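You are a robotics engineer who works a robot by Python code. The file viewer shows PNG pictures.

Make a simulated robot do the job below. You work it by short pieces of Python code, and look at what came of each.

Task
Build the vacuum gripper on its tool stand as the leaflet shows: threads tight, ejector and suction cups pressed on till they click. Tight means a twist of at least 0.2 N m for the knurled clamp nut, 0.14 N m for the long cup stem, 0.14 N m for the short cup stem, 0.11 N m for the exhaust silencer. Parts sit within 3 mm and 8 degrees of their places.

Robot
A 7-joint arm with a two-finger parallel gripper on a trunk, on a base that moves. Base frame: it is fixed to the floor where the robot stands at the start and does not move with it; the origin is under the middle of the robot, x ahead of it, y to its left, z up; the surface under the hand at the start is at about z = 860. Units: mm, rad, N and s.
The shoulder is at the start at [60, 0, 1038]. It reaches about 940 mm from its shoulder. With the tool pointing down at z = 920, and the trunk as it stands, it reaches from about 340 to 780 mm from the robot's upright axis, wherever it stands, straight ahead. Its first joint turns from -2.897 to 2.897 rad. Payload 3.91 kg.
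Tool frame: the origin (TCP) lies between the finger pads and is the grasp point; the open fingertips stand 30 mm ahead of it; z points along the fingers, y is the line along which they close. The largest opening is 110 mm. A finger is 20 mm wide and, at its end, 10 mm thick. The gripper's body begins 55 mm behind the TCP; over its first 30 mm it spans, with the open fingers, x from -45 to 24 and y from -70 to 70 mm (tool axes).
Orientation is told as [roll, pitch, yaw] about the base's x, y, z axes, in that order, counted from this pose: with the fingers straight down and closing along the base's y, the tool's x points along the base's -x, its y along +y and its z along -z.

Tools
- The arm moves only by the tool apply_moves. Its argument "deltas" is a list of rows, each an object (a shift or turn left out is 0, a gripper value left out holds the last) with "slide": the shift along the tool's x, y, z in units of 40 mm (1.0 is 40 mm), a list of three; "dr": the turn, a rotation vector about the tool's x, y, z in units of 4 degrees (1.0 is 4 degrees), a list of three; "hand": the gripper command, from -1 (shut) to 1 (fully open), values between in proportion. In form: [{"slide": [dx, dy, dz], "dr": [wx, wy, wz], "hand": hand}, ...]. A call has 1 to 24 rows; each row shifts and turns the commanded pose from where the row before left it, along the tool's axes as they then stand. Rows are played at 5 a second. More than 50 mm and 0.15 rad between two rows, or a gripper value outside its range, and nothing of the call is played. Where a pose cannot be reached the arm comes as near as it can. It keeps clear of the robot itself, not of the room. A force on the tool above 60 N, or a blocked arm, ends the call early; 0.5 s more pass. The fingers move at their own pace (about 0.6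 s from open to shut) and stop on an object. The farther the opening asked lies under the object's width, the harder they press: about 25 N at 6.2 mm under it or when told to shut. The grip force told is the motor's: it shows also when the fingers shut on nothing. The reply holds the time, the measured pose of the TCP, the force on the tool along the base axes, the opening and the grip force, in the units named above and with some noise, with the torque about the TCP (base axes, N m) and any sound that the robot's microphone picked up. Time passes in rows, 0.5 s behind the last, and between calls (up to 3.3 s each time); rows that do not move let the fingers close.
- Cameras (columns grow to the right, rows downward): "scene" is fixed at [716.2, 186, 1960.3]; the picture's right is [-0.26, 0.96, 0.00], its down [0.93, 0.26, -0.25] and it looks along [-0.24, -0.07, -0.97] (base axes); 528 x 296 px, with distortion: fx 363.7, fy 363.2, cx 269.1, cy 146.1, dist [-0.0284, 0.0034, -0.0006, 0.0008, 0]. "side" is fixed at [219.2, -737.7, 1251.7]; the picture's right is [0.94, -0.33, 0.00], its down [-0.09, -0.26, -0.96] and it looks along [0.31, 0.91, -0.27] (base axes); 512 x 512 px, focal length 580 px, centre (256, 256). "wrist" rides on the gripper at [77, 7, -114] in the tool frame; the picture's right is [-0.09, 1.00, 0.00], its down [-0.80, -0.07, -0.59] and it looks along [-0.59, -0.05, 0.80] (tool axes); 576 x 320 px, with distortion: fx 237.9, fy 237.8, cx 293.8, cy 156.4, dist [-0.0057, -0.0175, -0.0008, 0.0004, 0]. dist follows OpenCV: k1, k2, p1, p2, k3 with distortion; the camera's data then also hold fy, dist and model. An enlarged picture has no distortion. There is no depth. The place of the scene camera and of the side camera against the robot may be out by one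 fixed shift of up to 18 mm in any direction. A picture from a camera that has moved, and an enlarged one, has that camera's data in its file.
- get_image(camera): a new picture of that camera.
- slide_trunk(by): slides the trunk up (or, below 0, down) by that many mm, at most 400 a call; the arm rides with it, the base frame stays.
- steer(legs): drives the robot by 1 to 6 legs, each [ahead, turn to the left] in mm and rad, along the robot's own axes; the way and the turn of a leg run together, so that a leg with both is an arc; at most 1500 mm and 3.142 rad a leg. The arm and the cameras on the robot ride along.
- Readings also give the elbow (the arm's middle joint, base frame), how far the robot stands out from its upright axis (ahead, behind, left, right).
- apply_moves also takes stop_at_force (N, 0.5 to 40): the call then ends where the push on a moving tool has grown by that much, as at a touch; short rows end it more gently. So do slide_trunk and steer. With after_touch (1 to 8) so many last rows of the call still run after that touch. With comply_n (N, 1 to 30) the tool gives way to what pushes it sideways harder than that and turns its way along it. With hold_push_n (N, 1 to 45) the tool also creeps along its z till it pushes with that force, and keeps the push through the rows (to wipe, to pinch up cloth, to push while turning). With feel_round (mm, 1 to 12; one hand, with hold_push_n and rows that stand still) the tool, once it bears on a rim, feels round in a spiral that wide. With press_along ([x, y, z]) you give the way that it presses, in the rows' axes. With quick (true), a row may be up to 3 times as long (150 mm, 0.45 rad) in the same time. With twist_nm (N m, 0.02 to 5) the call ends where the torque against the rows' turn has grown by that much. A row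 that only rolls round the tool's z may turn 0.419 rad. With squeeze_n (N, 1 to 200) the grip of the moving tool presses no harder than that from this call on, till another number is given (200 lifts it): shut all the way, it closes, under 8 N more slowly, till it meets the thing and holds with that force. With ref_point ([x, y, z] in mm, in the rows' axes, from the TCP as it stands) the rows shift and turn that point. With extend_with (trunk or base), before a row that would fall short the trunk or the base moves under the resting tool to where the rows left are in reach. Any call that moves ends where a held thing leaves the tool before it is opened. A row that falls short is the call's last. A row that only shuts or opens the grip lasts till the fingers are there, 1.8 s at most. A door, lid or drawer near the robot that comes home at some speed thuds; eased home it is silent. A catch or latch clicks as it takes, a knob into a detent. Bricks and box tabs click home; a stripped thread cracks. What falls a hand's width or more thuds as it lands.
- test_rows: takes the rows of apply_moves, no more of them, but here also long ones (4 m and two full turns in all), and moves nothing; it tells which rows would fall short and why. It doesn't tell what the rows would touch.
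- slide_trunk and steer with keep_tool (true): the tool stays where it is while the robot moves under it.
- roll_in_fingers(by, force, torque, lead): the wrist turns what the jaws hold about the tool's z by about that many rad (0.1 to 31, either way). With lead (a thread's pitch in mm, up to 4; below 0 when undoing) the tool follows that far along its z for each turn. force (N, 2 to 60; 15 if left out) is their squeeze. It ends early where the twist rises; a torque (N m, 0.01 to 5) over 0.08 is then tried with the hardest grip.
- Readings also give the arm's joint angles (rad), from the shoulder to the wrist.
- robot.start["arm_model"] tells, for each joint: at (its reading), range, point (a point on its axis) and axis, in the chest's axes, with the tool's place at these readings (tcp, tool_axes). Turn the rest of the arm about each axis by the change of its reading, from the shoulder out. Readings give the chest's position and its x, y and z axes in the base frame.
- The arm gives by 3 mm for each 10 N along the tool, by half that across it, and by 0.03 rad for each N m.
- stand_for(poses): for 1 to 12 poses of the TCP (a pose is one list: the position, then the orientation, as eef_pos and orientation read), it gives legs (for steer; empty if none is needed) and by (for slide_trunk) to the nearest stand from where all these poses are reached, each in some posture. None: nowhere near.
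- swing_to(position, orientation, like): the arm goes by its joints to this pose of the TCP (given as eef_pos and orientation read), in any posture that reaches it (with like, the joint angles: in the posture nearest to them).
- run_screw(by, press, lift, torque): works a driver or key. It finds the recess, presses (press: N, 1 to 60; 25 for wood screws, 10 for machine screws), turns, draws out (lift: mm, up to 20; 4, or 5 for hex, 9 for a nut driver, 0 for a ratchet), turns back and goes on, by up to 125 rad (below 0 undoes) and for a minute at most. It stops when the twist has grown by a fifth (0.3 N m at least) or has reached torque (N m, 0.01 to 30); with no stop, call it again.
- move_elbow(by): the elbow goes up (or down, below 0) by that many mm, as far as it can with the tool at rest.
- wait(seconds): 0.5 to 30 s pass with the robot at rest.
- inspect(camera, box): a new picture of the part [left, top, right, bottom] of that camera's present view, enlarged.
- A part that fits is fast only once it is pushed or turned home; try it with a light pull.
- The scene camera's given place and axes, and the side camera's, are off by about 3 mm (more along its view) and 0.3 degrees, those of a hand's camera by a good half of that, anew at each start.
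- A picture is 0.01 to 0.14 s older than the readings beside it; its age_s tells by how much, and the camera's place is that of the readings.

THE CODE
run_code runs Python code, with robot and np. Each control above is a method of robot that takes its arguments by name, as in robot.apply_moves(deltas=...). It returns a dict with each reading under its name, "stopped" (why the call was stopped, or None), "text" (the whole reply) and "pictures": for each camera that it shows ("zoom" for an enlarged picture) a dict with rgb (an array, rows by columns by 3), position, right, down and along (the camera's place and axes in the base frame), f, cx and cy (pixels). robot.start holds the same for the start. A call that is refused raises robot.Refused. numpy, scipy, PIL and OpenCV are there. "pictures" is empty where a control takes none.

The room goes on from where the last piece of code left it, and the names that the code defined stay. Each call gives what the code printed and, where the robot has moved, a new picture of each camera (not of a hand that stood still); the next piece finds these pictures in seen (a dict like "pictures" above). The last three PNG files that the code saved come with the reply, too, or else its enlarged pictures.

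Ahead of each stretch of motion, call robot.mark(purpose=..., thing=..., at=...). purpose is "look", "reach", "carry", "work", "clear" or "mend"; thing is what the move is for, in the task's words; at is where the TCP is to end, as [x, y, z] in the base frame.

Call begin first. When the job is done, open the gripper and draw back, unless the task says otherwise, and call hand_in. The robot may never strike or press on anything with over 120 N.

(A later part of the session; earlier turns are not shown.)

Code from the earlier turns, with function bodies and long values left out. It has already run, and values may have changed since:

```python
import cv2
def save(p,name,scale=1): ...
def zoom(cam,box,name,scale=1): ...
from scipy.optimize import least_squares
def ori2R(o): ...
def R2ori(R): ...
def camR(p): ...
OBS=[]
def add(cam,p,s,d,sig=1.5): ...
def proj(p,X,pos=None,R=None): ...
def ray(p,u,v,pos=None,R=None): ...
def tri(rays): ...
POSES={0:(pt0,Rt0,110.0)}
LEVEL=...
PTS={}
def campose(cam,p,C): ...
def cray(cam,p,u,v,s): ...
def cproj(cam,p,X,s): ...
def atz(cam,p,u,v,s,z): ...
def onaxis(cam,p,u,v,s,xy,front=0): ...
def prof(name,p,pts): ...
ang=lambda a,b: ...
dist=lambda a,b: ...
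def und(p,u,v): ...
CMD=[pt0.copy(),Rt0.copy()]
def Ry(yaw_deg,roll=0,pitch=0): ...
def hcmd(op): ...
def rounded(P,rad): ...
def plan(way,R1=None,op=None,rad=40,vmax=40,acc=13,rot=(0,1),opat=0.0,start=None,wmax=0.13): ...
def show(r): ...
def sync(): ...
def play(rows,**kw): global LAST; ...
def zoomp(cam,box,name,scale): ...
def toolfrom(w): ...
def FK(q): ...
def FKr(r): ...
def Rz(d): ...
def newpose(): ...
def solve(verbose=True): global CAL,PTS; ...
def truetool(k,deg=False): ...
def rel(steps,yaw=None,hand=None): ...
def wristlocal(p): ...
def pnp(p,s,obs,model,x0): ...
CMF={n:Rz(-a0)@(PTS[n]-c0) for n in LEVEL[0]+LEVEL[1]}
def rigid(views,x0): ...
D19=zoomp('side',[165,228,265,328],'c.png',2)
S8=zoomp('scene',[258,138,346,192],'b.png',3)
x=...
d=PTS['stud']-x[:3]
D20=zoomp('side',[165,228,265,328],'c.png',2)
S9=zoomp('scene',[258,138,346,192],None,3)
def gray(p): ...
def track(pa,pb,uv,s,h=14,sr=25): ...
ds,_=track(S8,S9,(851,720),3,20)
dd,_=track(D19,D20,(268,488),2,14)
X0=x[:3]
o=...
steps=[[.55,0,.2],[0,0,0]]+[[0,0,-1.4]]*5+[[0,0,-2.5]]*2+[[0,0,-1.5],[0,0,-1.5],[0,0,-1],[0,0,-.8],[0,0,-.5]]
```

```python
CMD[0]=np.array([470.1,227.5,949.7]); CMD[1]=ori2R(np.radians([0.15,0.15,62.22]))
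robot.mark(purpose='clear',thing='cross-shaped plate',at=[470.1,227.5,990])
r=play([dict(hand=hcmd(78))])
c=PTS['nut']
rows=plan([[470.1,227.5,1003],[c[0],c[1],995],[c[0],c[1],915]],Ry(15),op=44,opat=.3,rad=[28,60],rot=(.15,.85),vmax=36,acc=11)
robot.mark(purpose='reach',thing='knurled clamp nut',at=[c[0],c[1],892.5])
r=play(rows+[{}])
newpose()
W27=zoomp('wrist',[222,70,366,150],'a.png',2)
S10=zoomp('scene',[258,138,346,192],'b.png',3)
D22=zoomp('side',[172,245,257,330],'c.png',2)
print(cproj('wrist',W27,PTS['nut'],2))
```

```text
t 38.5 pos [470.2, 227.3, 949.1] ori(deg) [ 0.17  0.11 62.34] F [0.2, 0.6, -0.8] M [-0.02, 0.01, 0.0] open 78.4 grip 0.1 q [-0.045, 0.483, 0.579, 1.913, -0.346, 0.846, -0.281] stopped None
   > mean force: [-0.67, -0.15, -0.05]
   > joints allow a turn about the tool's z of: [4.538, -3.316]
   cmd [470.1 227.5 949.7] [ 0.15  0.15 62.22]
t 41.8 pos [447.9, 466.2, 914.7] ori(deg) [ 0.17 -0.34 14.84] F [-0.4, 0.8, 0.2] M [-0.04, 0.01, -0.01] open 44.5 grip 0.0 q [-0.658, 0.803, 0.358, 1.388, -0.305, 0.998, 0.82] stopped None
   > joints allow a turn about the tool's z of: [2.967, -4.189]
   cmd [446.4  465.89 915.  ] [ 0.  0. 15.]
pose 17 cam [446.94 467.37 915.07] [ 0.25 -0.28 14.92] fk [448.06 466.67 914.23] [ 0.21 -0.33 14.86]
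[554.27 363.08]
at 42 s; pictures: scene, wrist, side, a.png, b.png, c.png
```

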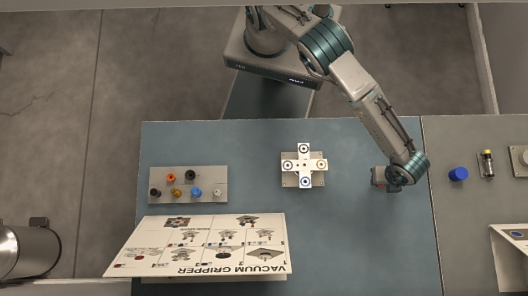

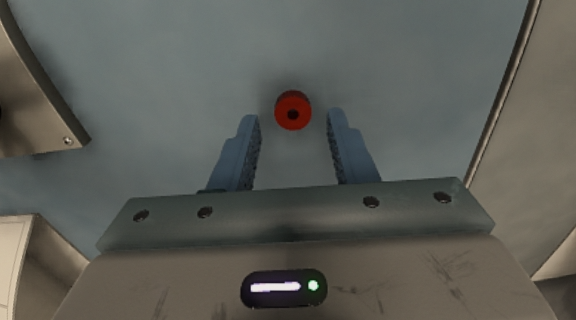

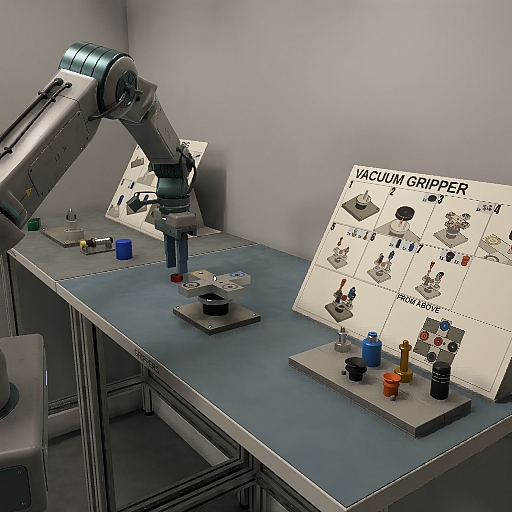

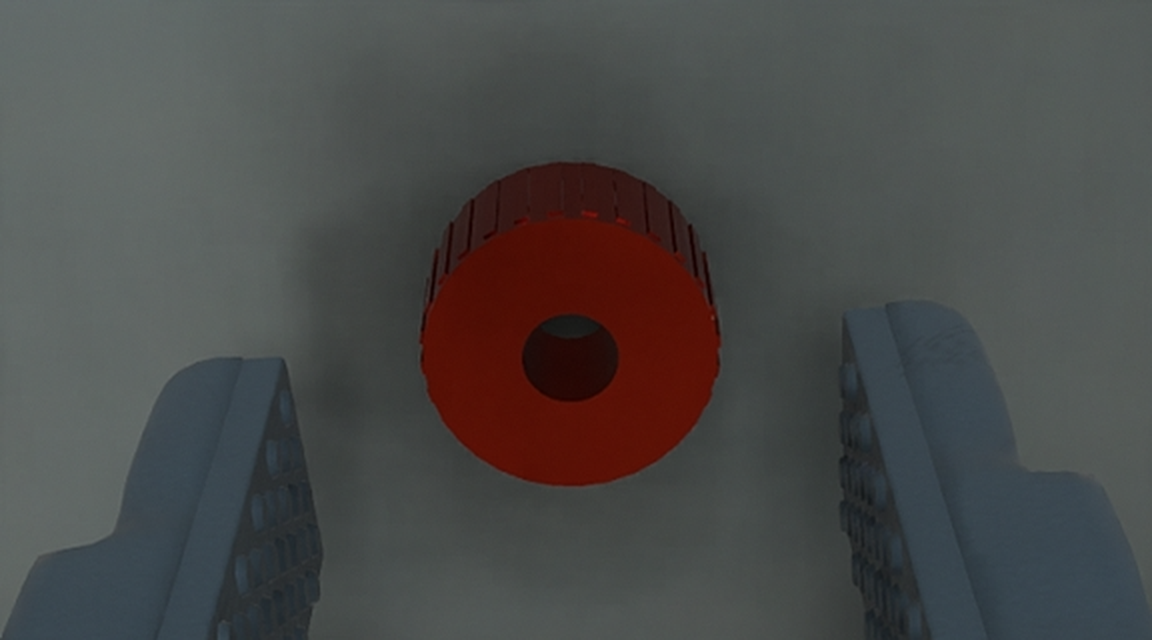

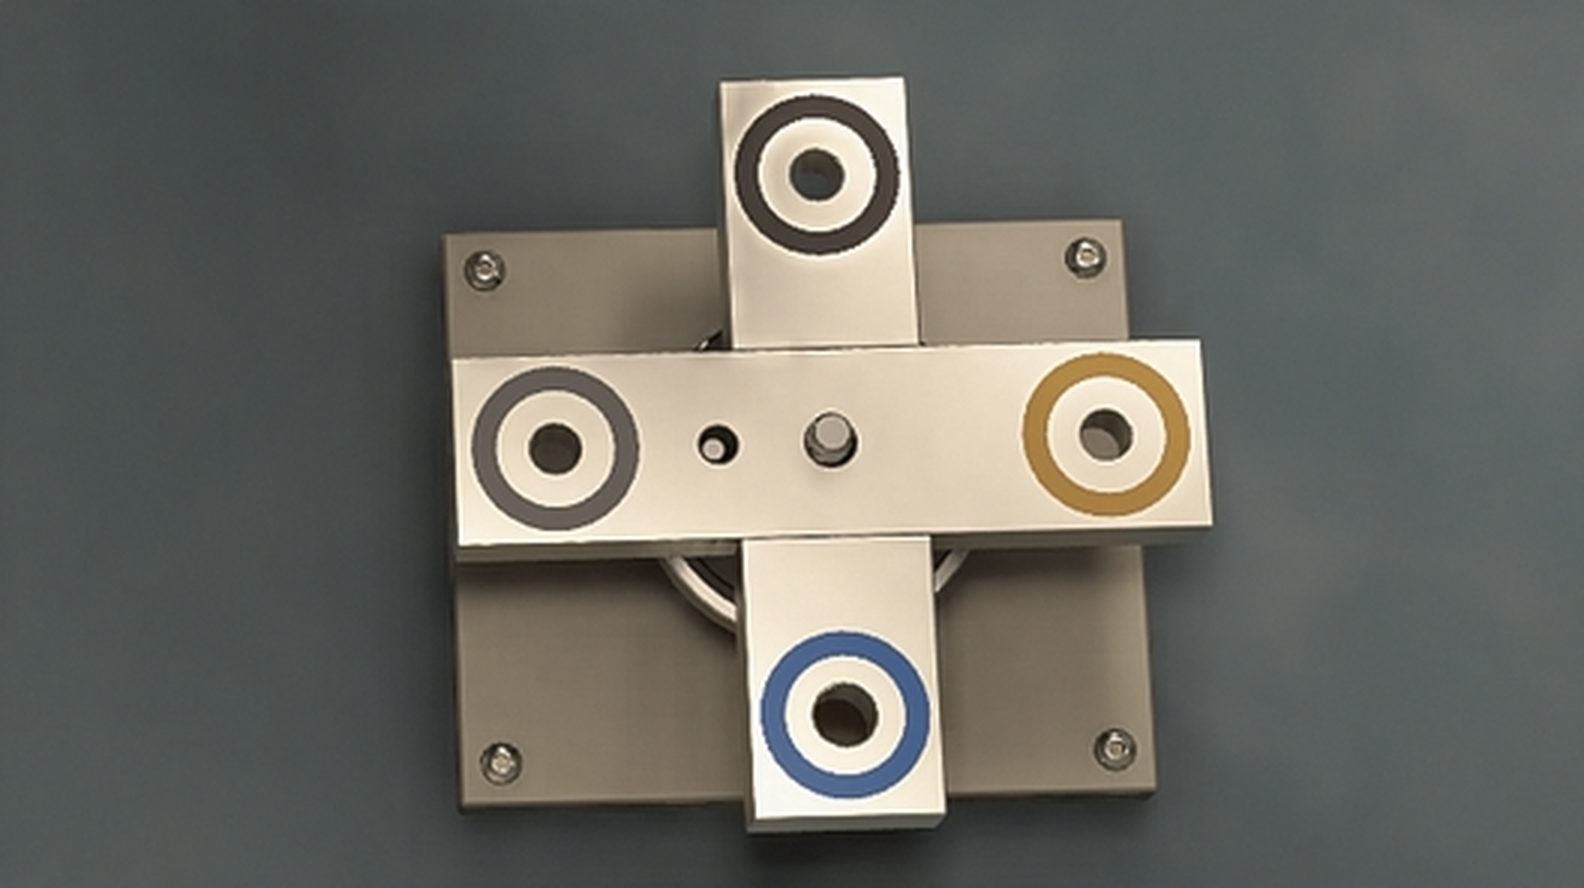

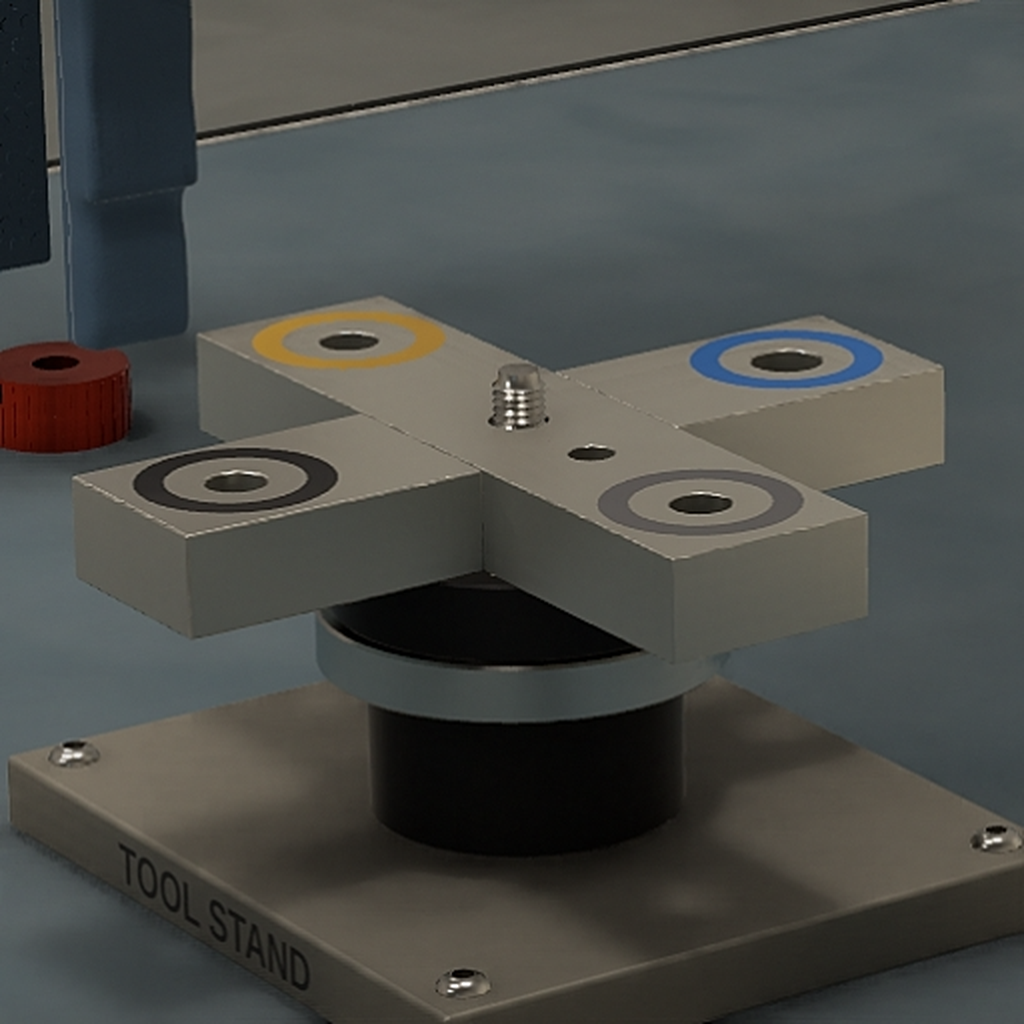

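```python
add('scene',S10,3,dict(pGrey=(555,448),pGold=(1106,435),pBlue=(845,715),pBlack=(817,175),m1=(459,545),m2=(452,358),m3=(721,81),m4=(904,77),m5=(1199,340),m6=(1212,524),m7=(946,812),m8=(755,818)))
add('side',D22,2,dict(pGrey=(700,502),pGold=(349,340),pBlue=(787,360),pBlack=(236,480),m1=(868,513),m2=(673,558),m3=(188,534),m4=(73,477),m5=(197,333),m6=(382,295),m7=(820,314),m8=(945,366)))
LEVEL+=[['pGrey','pGold','pBlue','pBlack'],['m%d'%i for i in range(1,9)]]
add('wrist',W27,2,dict(nut=(570.5,358)),1.5)
add('wrist',W27,2,{'F+-':(284,358),'F--':(324,555),'F++':(843,312)},2.5)
add('side',D22,2,{'F-+':(51,262)},2)
solve(['stud','nut','pGrey','pGold','pBlue','pBlack'])
p,R=truetool(max(POSES)); print(PTS['nut']-p, R.T@(PTS['nut']-p), ang('pGold','pGrey'))
```

```text
cost 72.6 413 [ 0.32  0.48  1.16 -2.01  3.58  0.22 -0.24  0.92 -0.05]
bad wrist 1 F-+ [-0.32 -2.8 ]
stud [469.95 227.04 941.01]
nut [446.33 466.21 872.62]
pGrey [484.52 180.83 932.96]
pGold [455.58 274.46 932.96]
pBlue [516.88 242.1  932.95]
pBlack [423.38 213.22 932.96]
tool 17 [447.74 466.43 914.42] [ 0.21 -0.32 14.88]
[ -1.41  -0.22 -41.8 ] [ 1.65  0.   41.79] -72.82662009149425
at 42 s; pictures: none, as the robot has not moved
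```

```python
CMD[0]=p.copy(); CMD[1]=ori2R(np.radians([0.15,-0.2,14.9]))
r=play(plan([[446.6,466.25,892.2]],Ry(15),vmax=10,acc=5)+[dict(hand=-1),{}])
newpose()
W28=zoomp('wrist',[222,80,366,160],'a.png',2)
D23=zoomp('side',[135,225,220,310],'c.png',2)
def inhand(p,u,v,s,z):
    pos,R=wristlocal(p); o,d=ray(p,(u+.5)/s,(v+.5)/s,pos,R); return o+d*(z-o[2])/d[2]
def toolproj(p,X,s):
    pos,R=wristlocal(p); return proj(p,X,pos,R)*s-.5
print(toolproj(W28,[0,0,19.7],2))
```

```text
t 43.8 pos [446.7, 465.8, 891.7] ori(deg) [-0.23  0.   14.9 ] F [0.1, -0.4, 0.3] M [0.06, 0.0, 0.02] open 24.7 grip 24.4 q [-0.649, 0.84, 0.374, 1.396, -0.339, 0.97, 0.843] stopped None
   > mean force: [-0.08, -0.32, 0.16]
   > joints allow a turn about the tool's z of: [2.967, -4.189]
   cmd [446.6  466.25 892.2 ] [ 0.  0. 15.]
pose 18 cam [447.22 467.35 891.99] [-0.16  0.11 14.91] fk [447.76 466.25 891.8 ] [-0.16 -0.03 14.86]
[571.39 420.34]
at 44 s; pictures: scene, wrist, side, a.png, c.png
```

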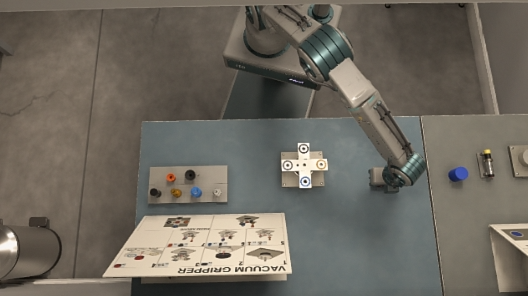

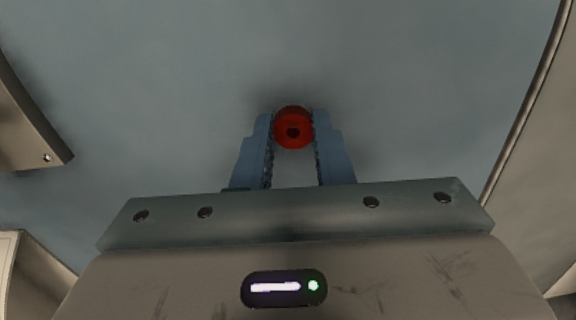

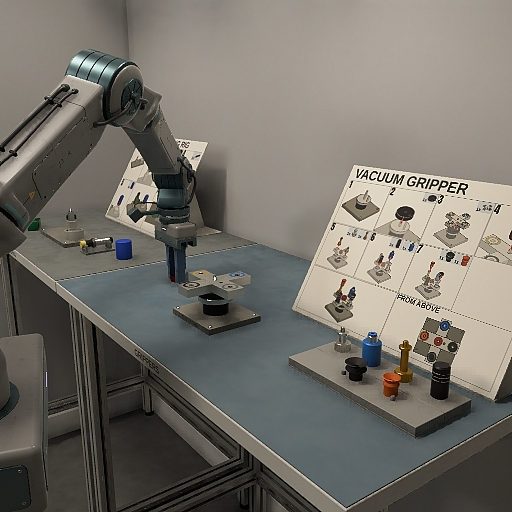

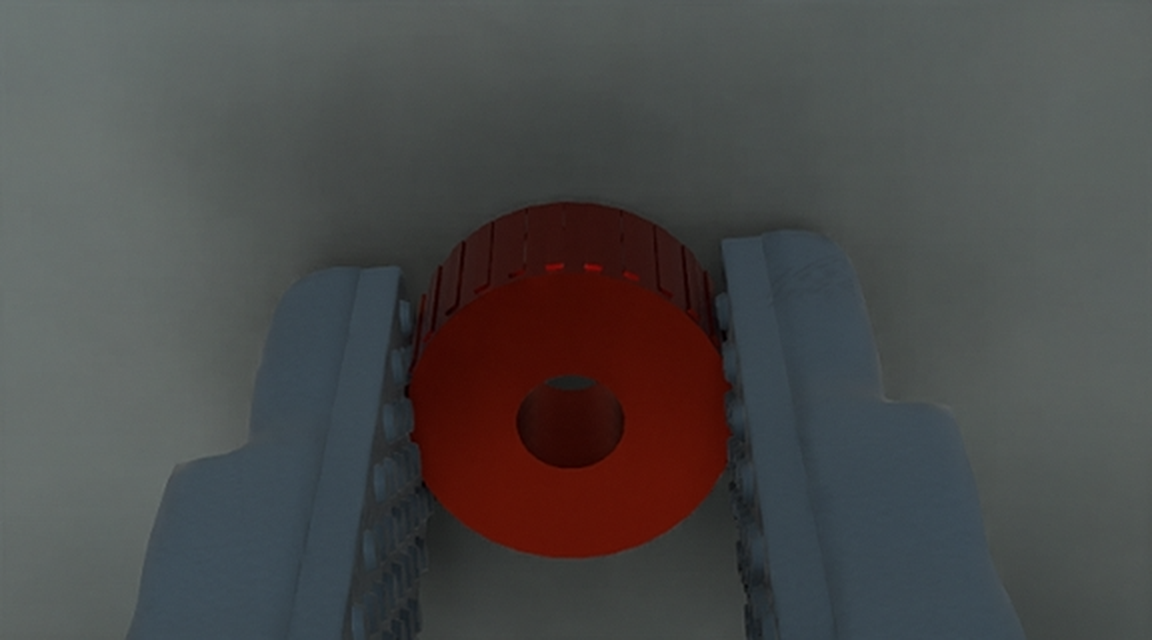

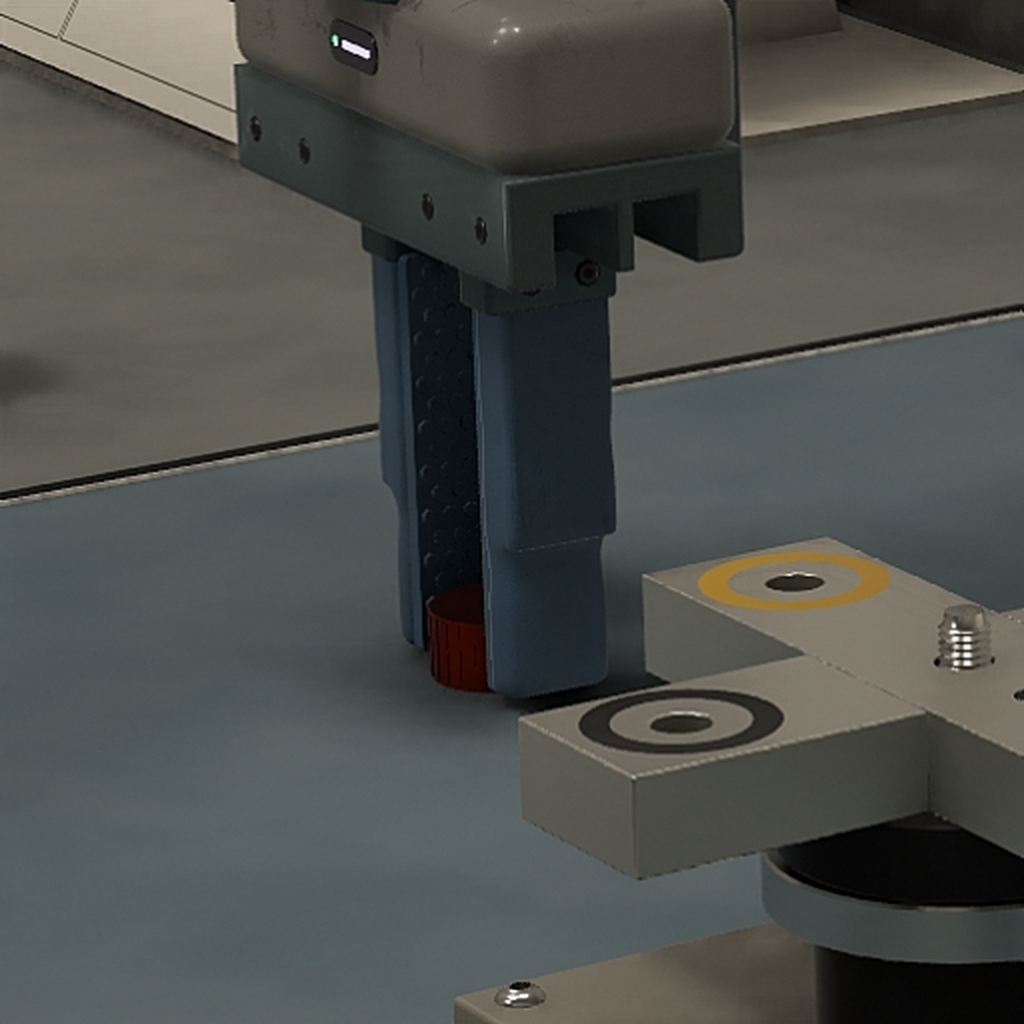

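```python
print(inhand(W28,570.5,422,2,19.2))
CMD[0]=np.array([446.8,466.3,891.8]); CMD[1]=ori2R(np.radians([-0.1,0.03,14.92]))
T=PTS['stud']
robot.mark(purpose='carry',thing='knurled clamp nut',at=[T[0],T[1],971])
rows=plan([[446.8,466.3,997],[T[0],T[1],998],[T[0],T[1],977]],Ry(60),rad=[70,22],rot=(.12,.88),vmax=30,acc=8)
r=play(rows+[{}])
newpose()
W29=zoomp('wrist',[154,15,434,180],'a.png',3)
D24=zoomp('side',[172,235,257,320],'c.png',2)
for n in ('pGrey','pGold','pBlue','pBlack'): print(n,cproj('wrist',W29,PTS[n],3))
```

```text
[ 0.15 -0.06 19.2 ]
t 47.3 pos [468.2, 224.1, 976.1] ori(deg) [-0.06 -0.17 60.05] F [0.2, 0.4, -0.1] M [0.0, -0.01, 0.02] open 24.7 grip 24.8 q [-0.019, 0.435, 0.604, 1.899, -0.309, 0.899, -0.274] stopped None
   > joints allow a turn about the tool's z of: [4.538, -3.316]
   cmd [469.95 227.04 977.  ] [ 0.  0. 60.]
pose 19 cam [467.51 225.9  976.6 ] [ 0.01  0.02 60.09] fk [468.13 225.29 976.37] [ 0.01 -0.14 60.04]
pGrey [513.13 373.48]
pGold [1128.7   801.27]
pBlue [644.93 850.34]
pBlack [1121.58  296.44]
at 47 s; pictures: scene, wrist, side, a.png, c.png
```

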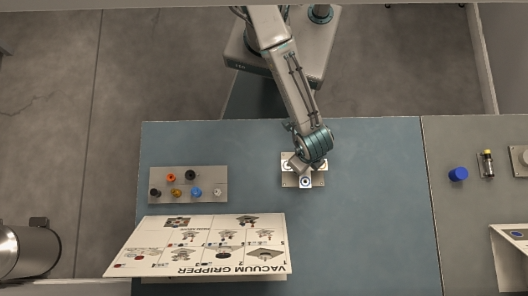

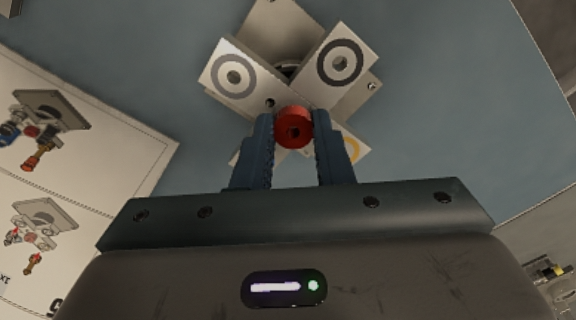

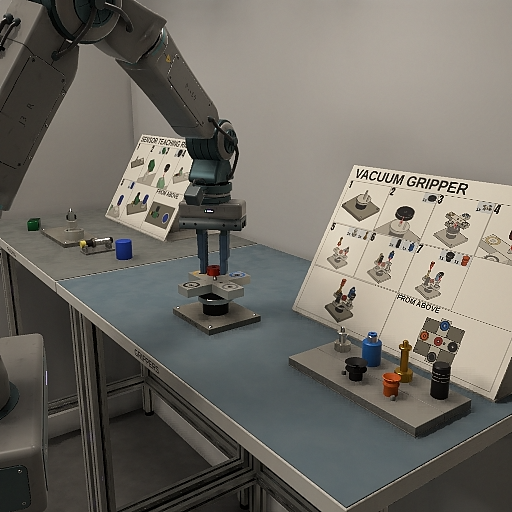

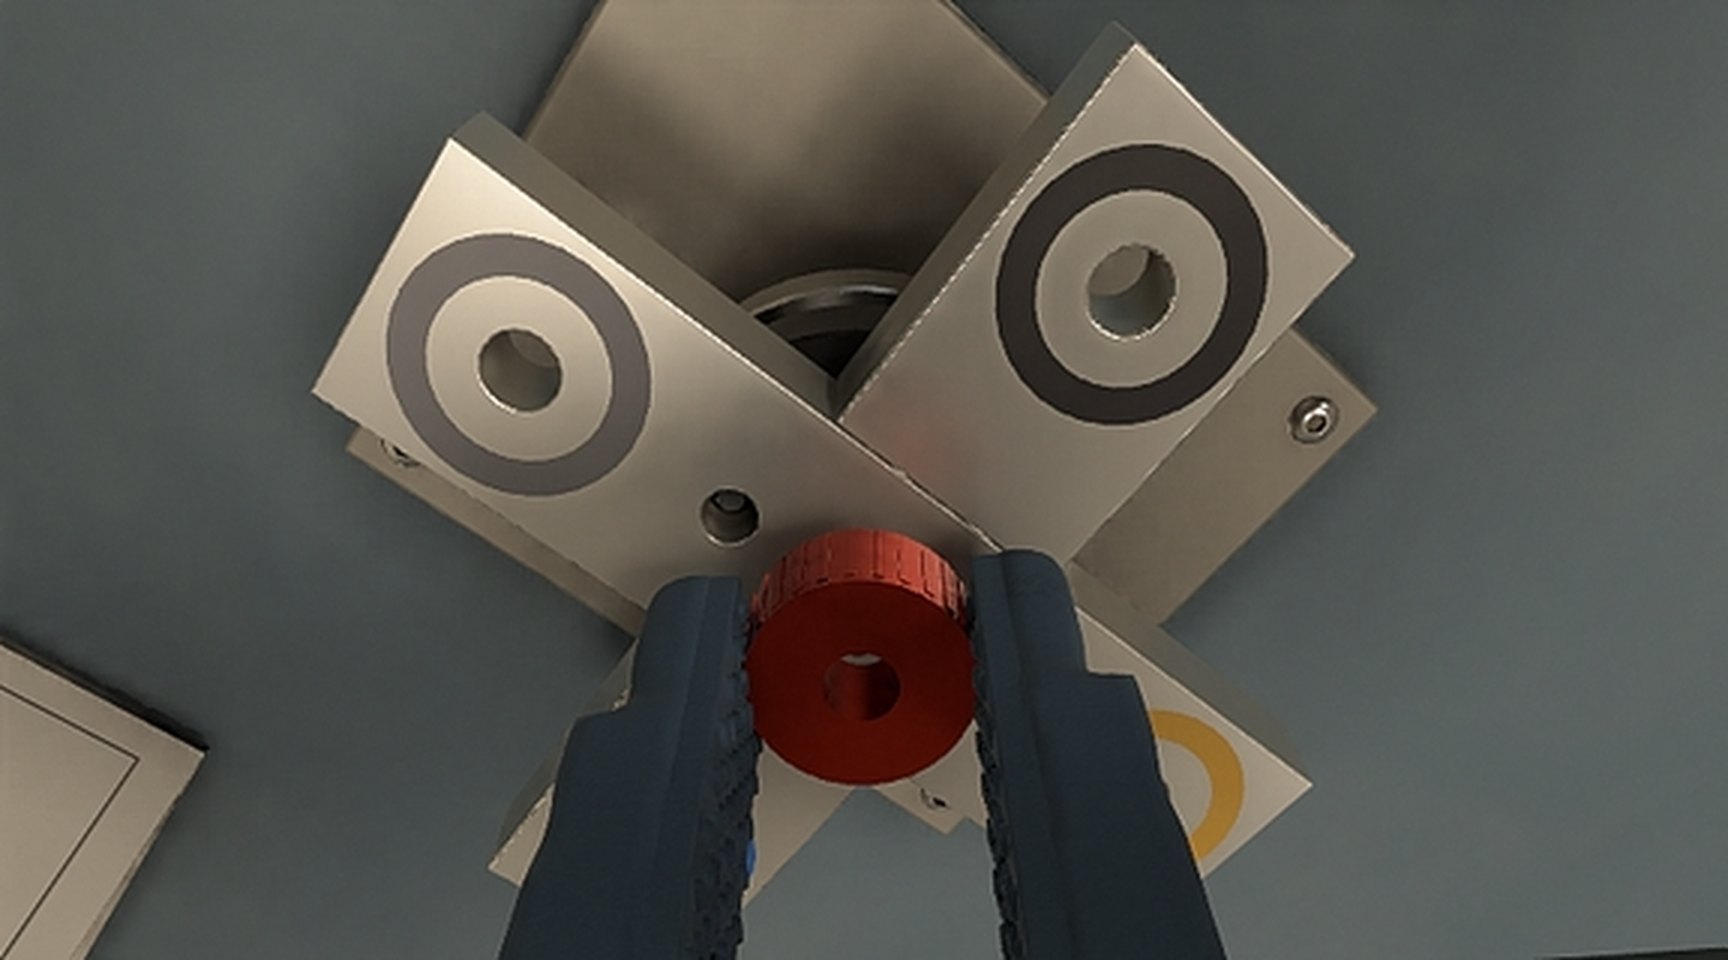

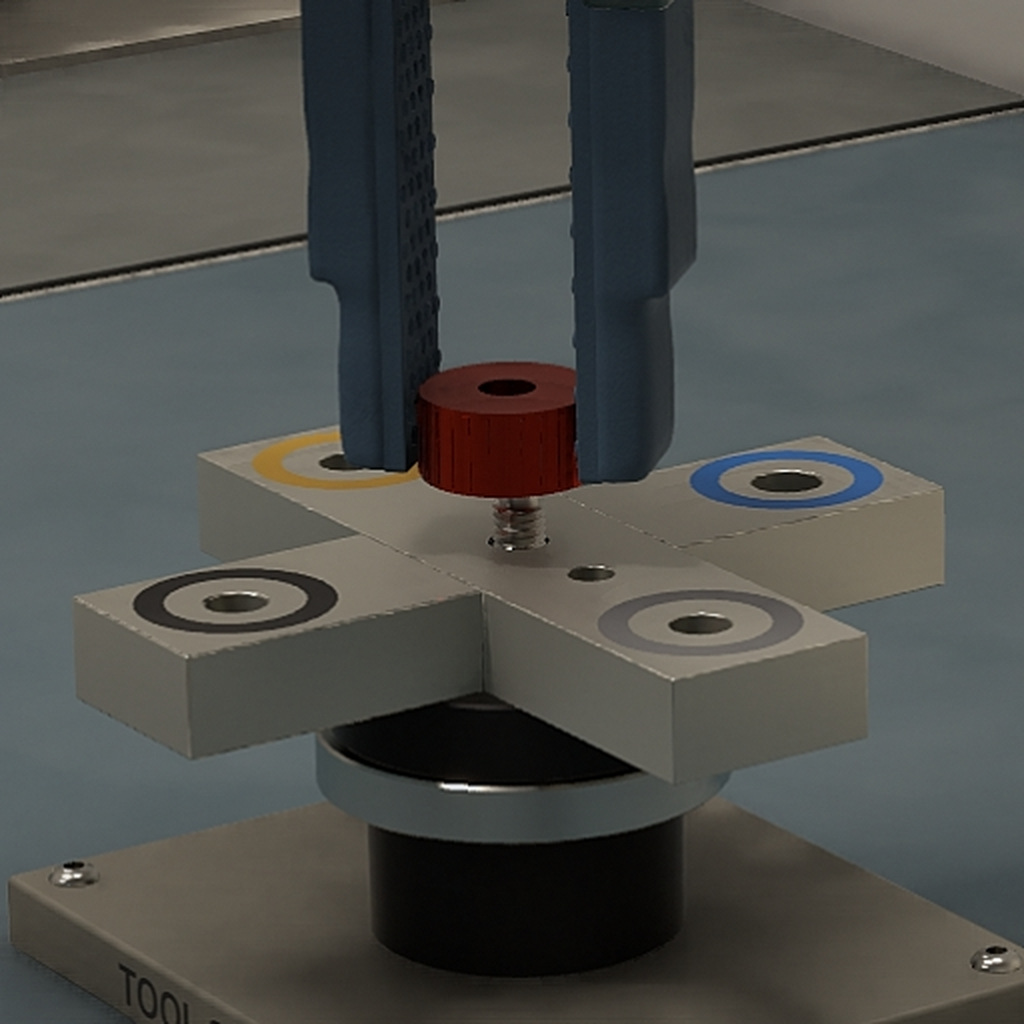

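```python
add('wrist',W29,3,dict(pGrey=(519.5,370),pBlack=(1132,291),m1=(312,390),m2=(451,138),m3=(1136,44),m4=(1355,256),m5=(1312,785),m8=(488,866),stD=(347,449),stB=(1377,408),stC=(948,833),nut2=(862,686)),1.5)
add('side',D24,2,dict(nut2=(507,386)))
solve(['stud','nut2'])
p,R=truetool(max(POSES)); print(PTS['stud']-PTS['nut2'], R.T@(PTS['nut2']-p))
```

```text
cost 79.7 448 [ 0.28  0.46  1.14 -2.05  3.82  0.17 -0.24  0.92 -0.05]
bad wrist 1 F-+ [-0.28 -2.82]
stud [469.9  226.97 940.98]
nut2 [468.09 225.17 957.76]
tool 19 [468.39 225.48 976.61] [-0.02 -0.09 60.07]
[  1.81   1.8  -16.78] [ 0.44  0.11 18.86]
at 47 s; pictures: none, as the robot has not moved
```

```python
CMD[0]=p.copy(); CMD[1]=ori2R(np.radians([0,-0.05,60.05]))
steps=[[1.1,1.1,-.8],[.6,.6,-1]]+[[0,0,-1]]*11
r=play(rel(steps),stop_at_force=4)
newpose()
W30=zoomp('wrist',[154,15,434,180],'a.png',3)
D25=zoomp('side',[172,235,257,320],'c.png',2)
def retrack(pa,pb,s,cam,rename={},skip=(),h=10,sr=45,sig=None):
    d={}
    for o in [o for o in OBS if o[1] is pa and o[2] not in skip and o[2][0]!='F']:
        uv=np.array(o[3:5])*s-.5
        try: e,q=track(pa,pb,uv,s,h,sr)
        except Exception as ex: print('fail',o[2]); continue
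        if q>.9: d[rename.get(o[2],o[2])]=tuple(uv+e)
        else: print('weak',o[2],q)
    add(cam,pb,s,d,sig or 1.5); return d
print(retrack(W29,W30,3,'wrist',{'nut2':'nut3'},skip=('stC','stD','m8')),retrack(D24,D25,2,'side',{'nut2':'nut3'},h=20,sr=70))
solve(['stud','nut3'])
```

```text
t 49.6 pos [470.0, 227.0, 971.1] ori(deg) [-0.06 -0.17 60.05] F [0.2, -0.3, 0.0] M [-0.01, 0.05, -0.01] open 24.7 grip 25.0 q [-0.03, 0.449, 0.597, 1.892, -0.318, 0.894, -0.267] stopped stopped in row 9: the force on the tool changed by as much as was asked; the commanded pose now lies on the row's line, as far along as the tool got
   > joints allow a turn about the tool's z of: [4.538, -3.316]
   > stopped in row 9: the force on the tool changed by as much as was asked; the commanded pose now lies on the row's line, as far along as the tool got
   cmd [470.09 227.18 963.81] [ 0.   -0.05 60.05]
pose 20 cam [470.59 227.98 972.42] [ 0.05  0.07 59.99] fk [470.49 227.78 971.8 ] [-0.04 -0.09 60.13]
weak pGrey 0.8509983
fail m3
weak nut2 0.7925137
{'pBlack': (np.float64(1147.738041728735), np.float64(272.6375154554844)), 'm1': (np.float64(298.70281052589417), np.float64(374.68677538633347)), 'm2': (np.float64(441.95153284817934), np.float64(110.82878738641739)), 'm4': (np.float64(1381.0799452885985), np.float64(232.97027900256217)), 'm5': (np.float64(1331.1995922476053), np.float64(783.2270800918341)), 'stB': (np.float64(1395.2326171845198), np.float64(396.77168487012386))} {'nut3': (np.float64(520.0863587856293), np.float64(408.1177957057953))}
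cost 84.3 472 [ 0.29  0.46  1.13 -2.    3.78  0.17 -0.24  0.92 -0.05]
bad wrist 1 F-+ [-0.25 -2.82]
stud [469.85 226.96 940.95]
tool 20 [470.81 227.73 972.13] [-0.02 -0.07 60.05]
at 50 s; pictures: scene, wrist, side, a.png, c.png
```

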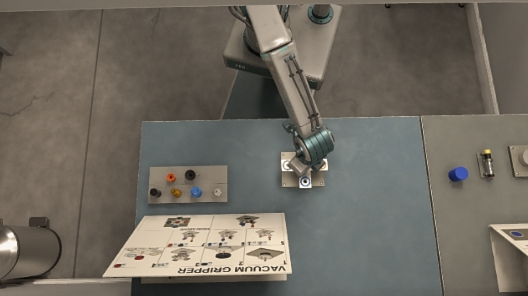

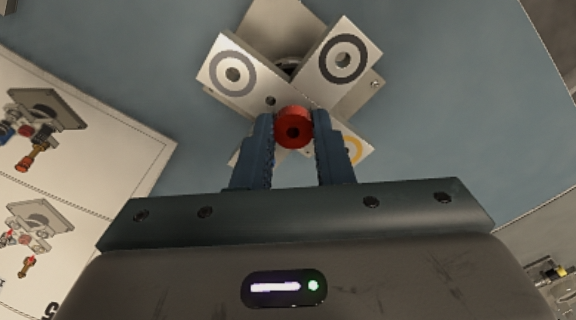

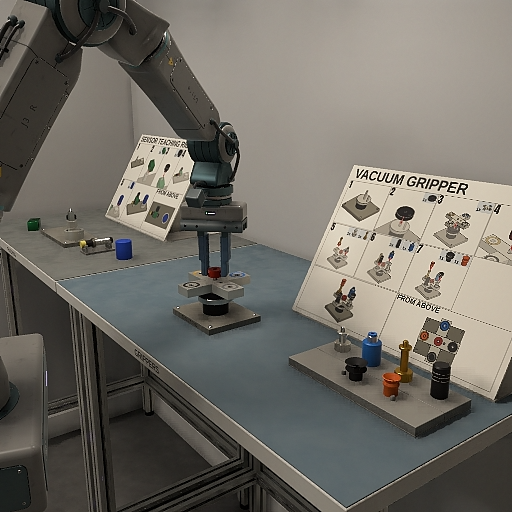

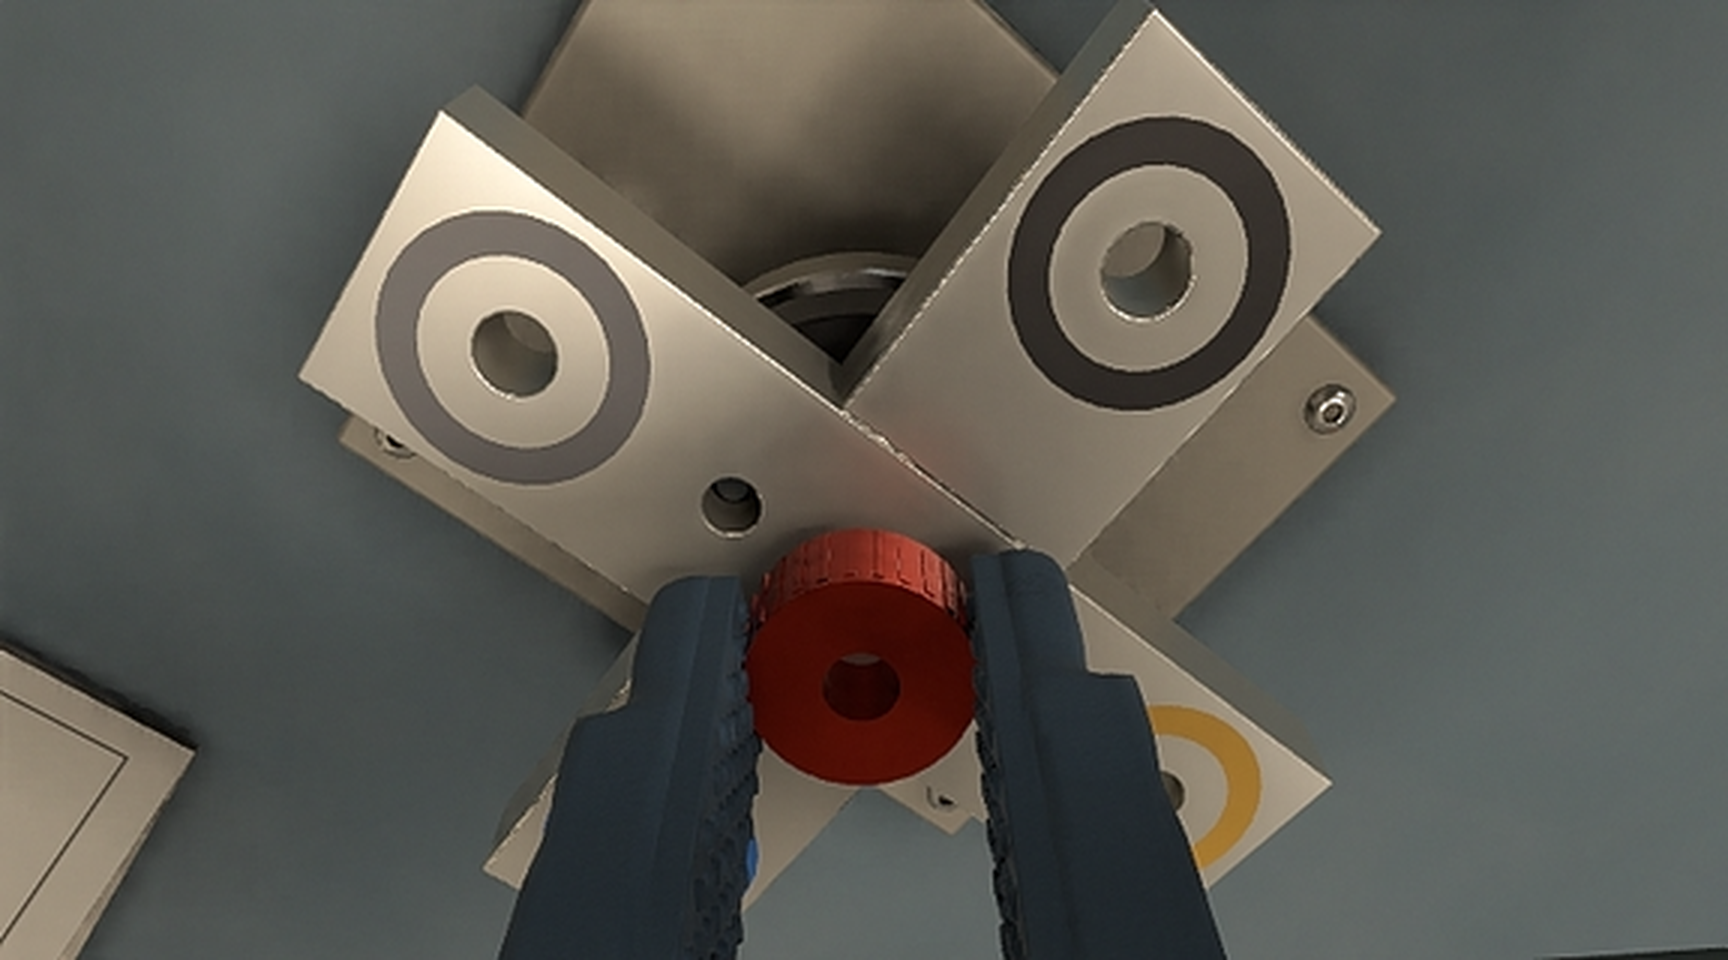

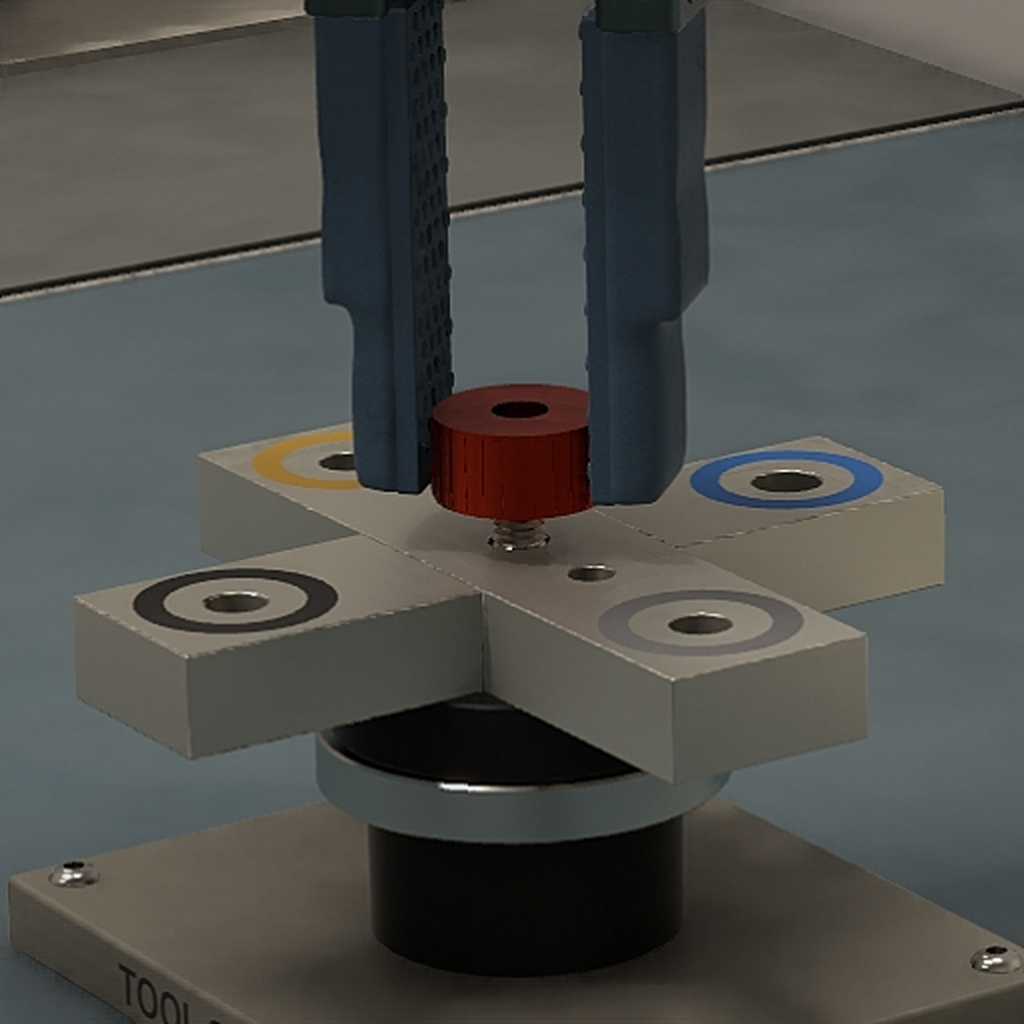

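```python
CMD[0]=truetool(20)[0]; CMD[1]=ori2R(np.radians([0,-0.05,60.05]))
robot.mark(purpose='work',thing='knurled clamp nut',at=[470,227,965])
rows=rel([[-.5,-.4,-.6],[0,0,0],[0,0,0]])+[dict(dr=[0,0,a/4]) for a in (8,15,20,20,20,20,20,20,20,12,5)]
r=play(rows,hold_push_n=5,twist_nm=0.25)
newpose()
W31=zoomp('wrist',[154,15,434,180],'a.png',3)
D26=zoomp('side',[172,235,257,320],'c.png',2)
```

```text
t 52.8 pos [469.8, 226.7, 969.0] ori(deg) [   0.06   -0.06 -120.32] F [-0.6, -1.3, 4.9] M [-0.01, 0.0, -0.01] open 23.6 grip 25.1 q [-0.607, 0.394, -0.126, 1.897, 0.063, 0.853, 2.55] stopped None
   > joints allow a turn about the tool's z of: [1.396, -6.283]
   cmd [470.31 227.33 971.53] [   0.      0.05 -119.95]
pose 21 cam [470.47 226.82 968.58] [  -0.02    0.1  -120.23] fk [470.21 226.79 969.16] [   0.1     0.06 -120.37]
at 53 s; pictures: scene, wrist, side, a.png, c.png
```

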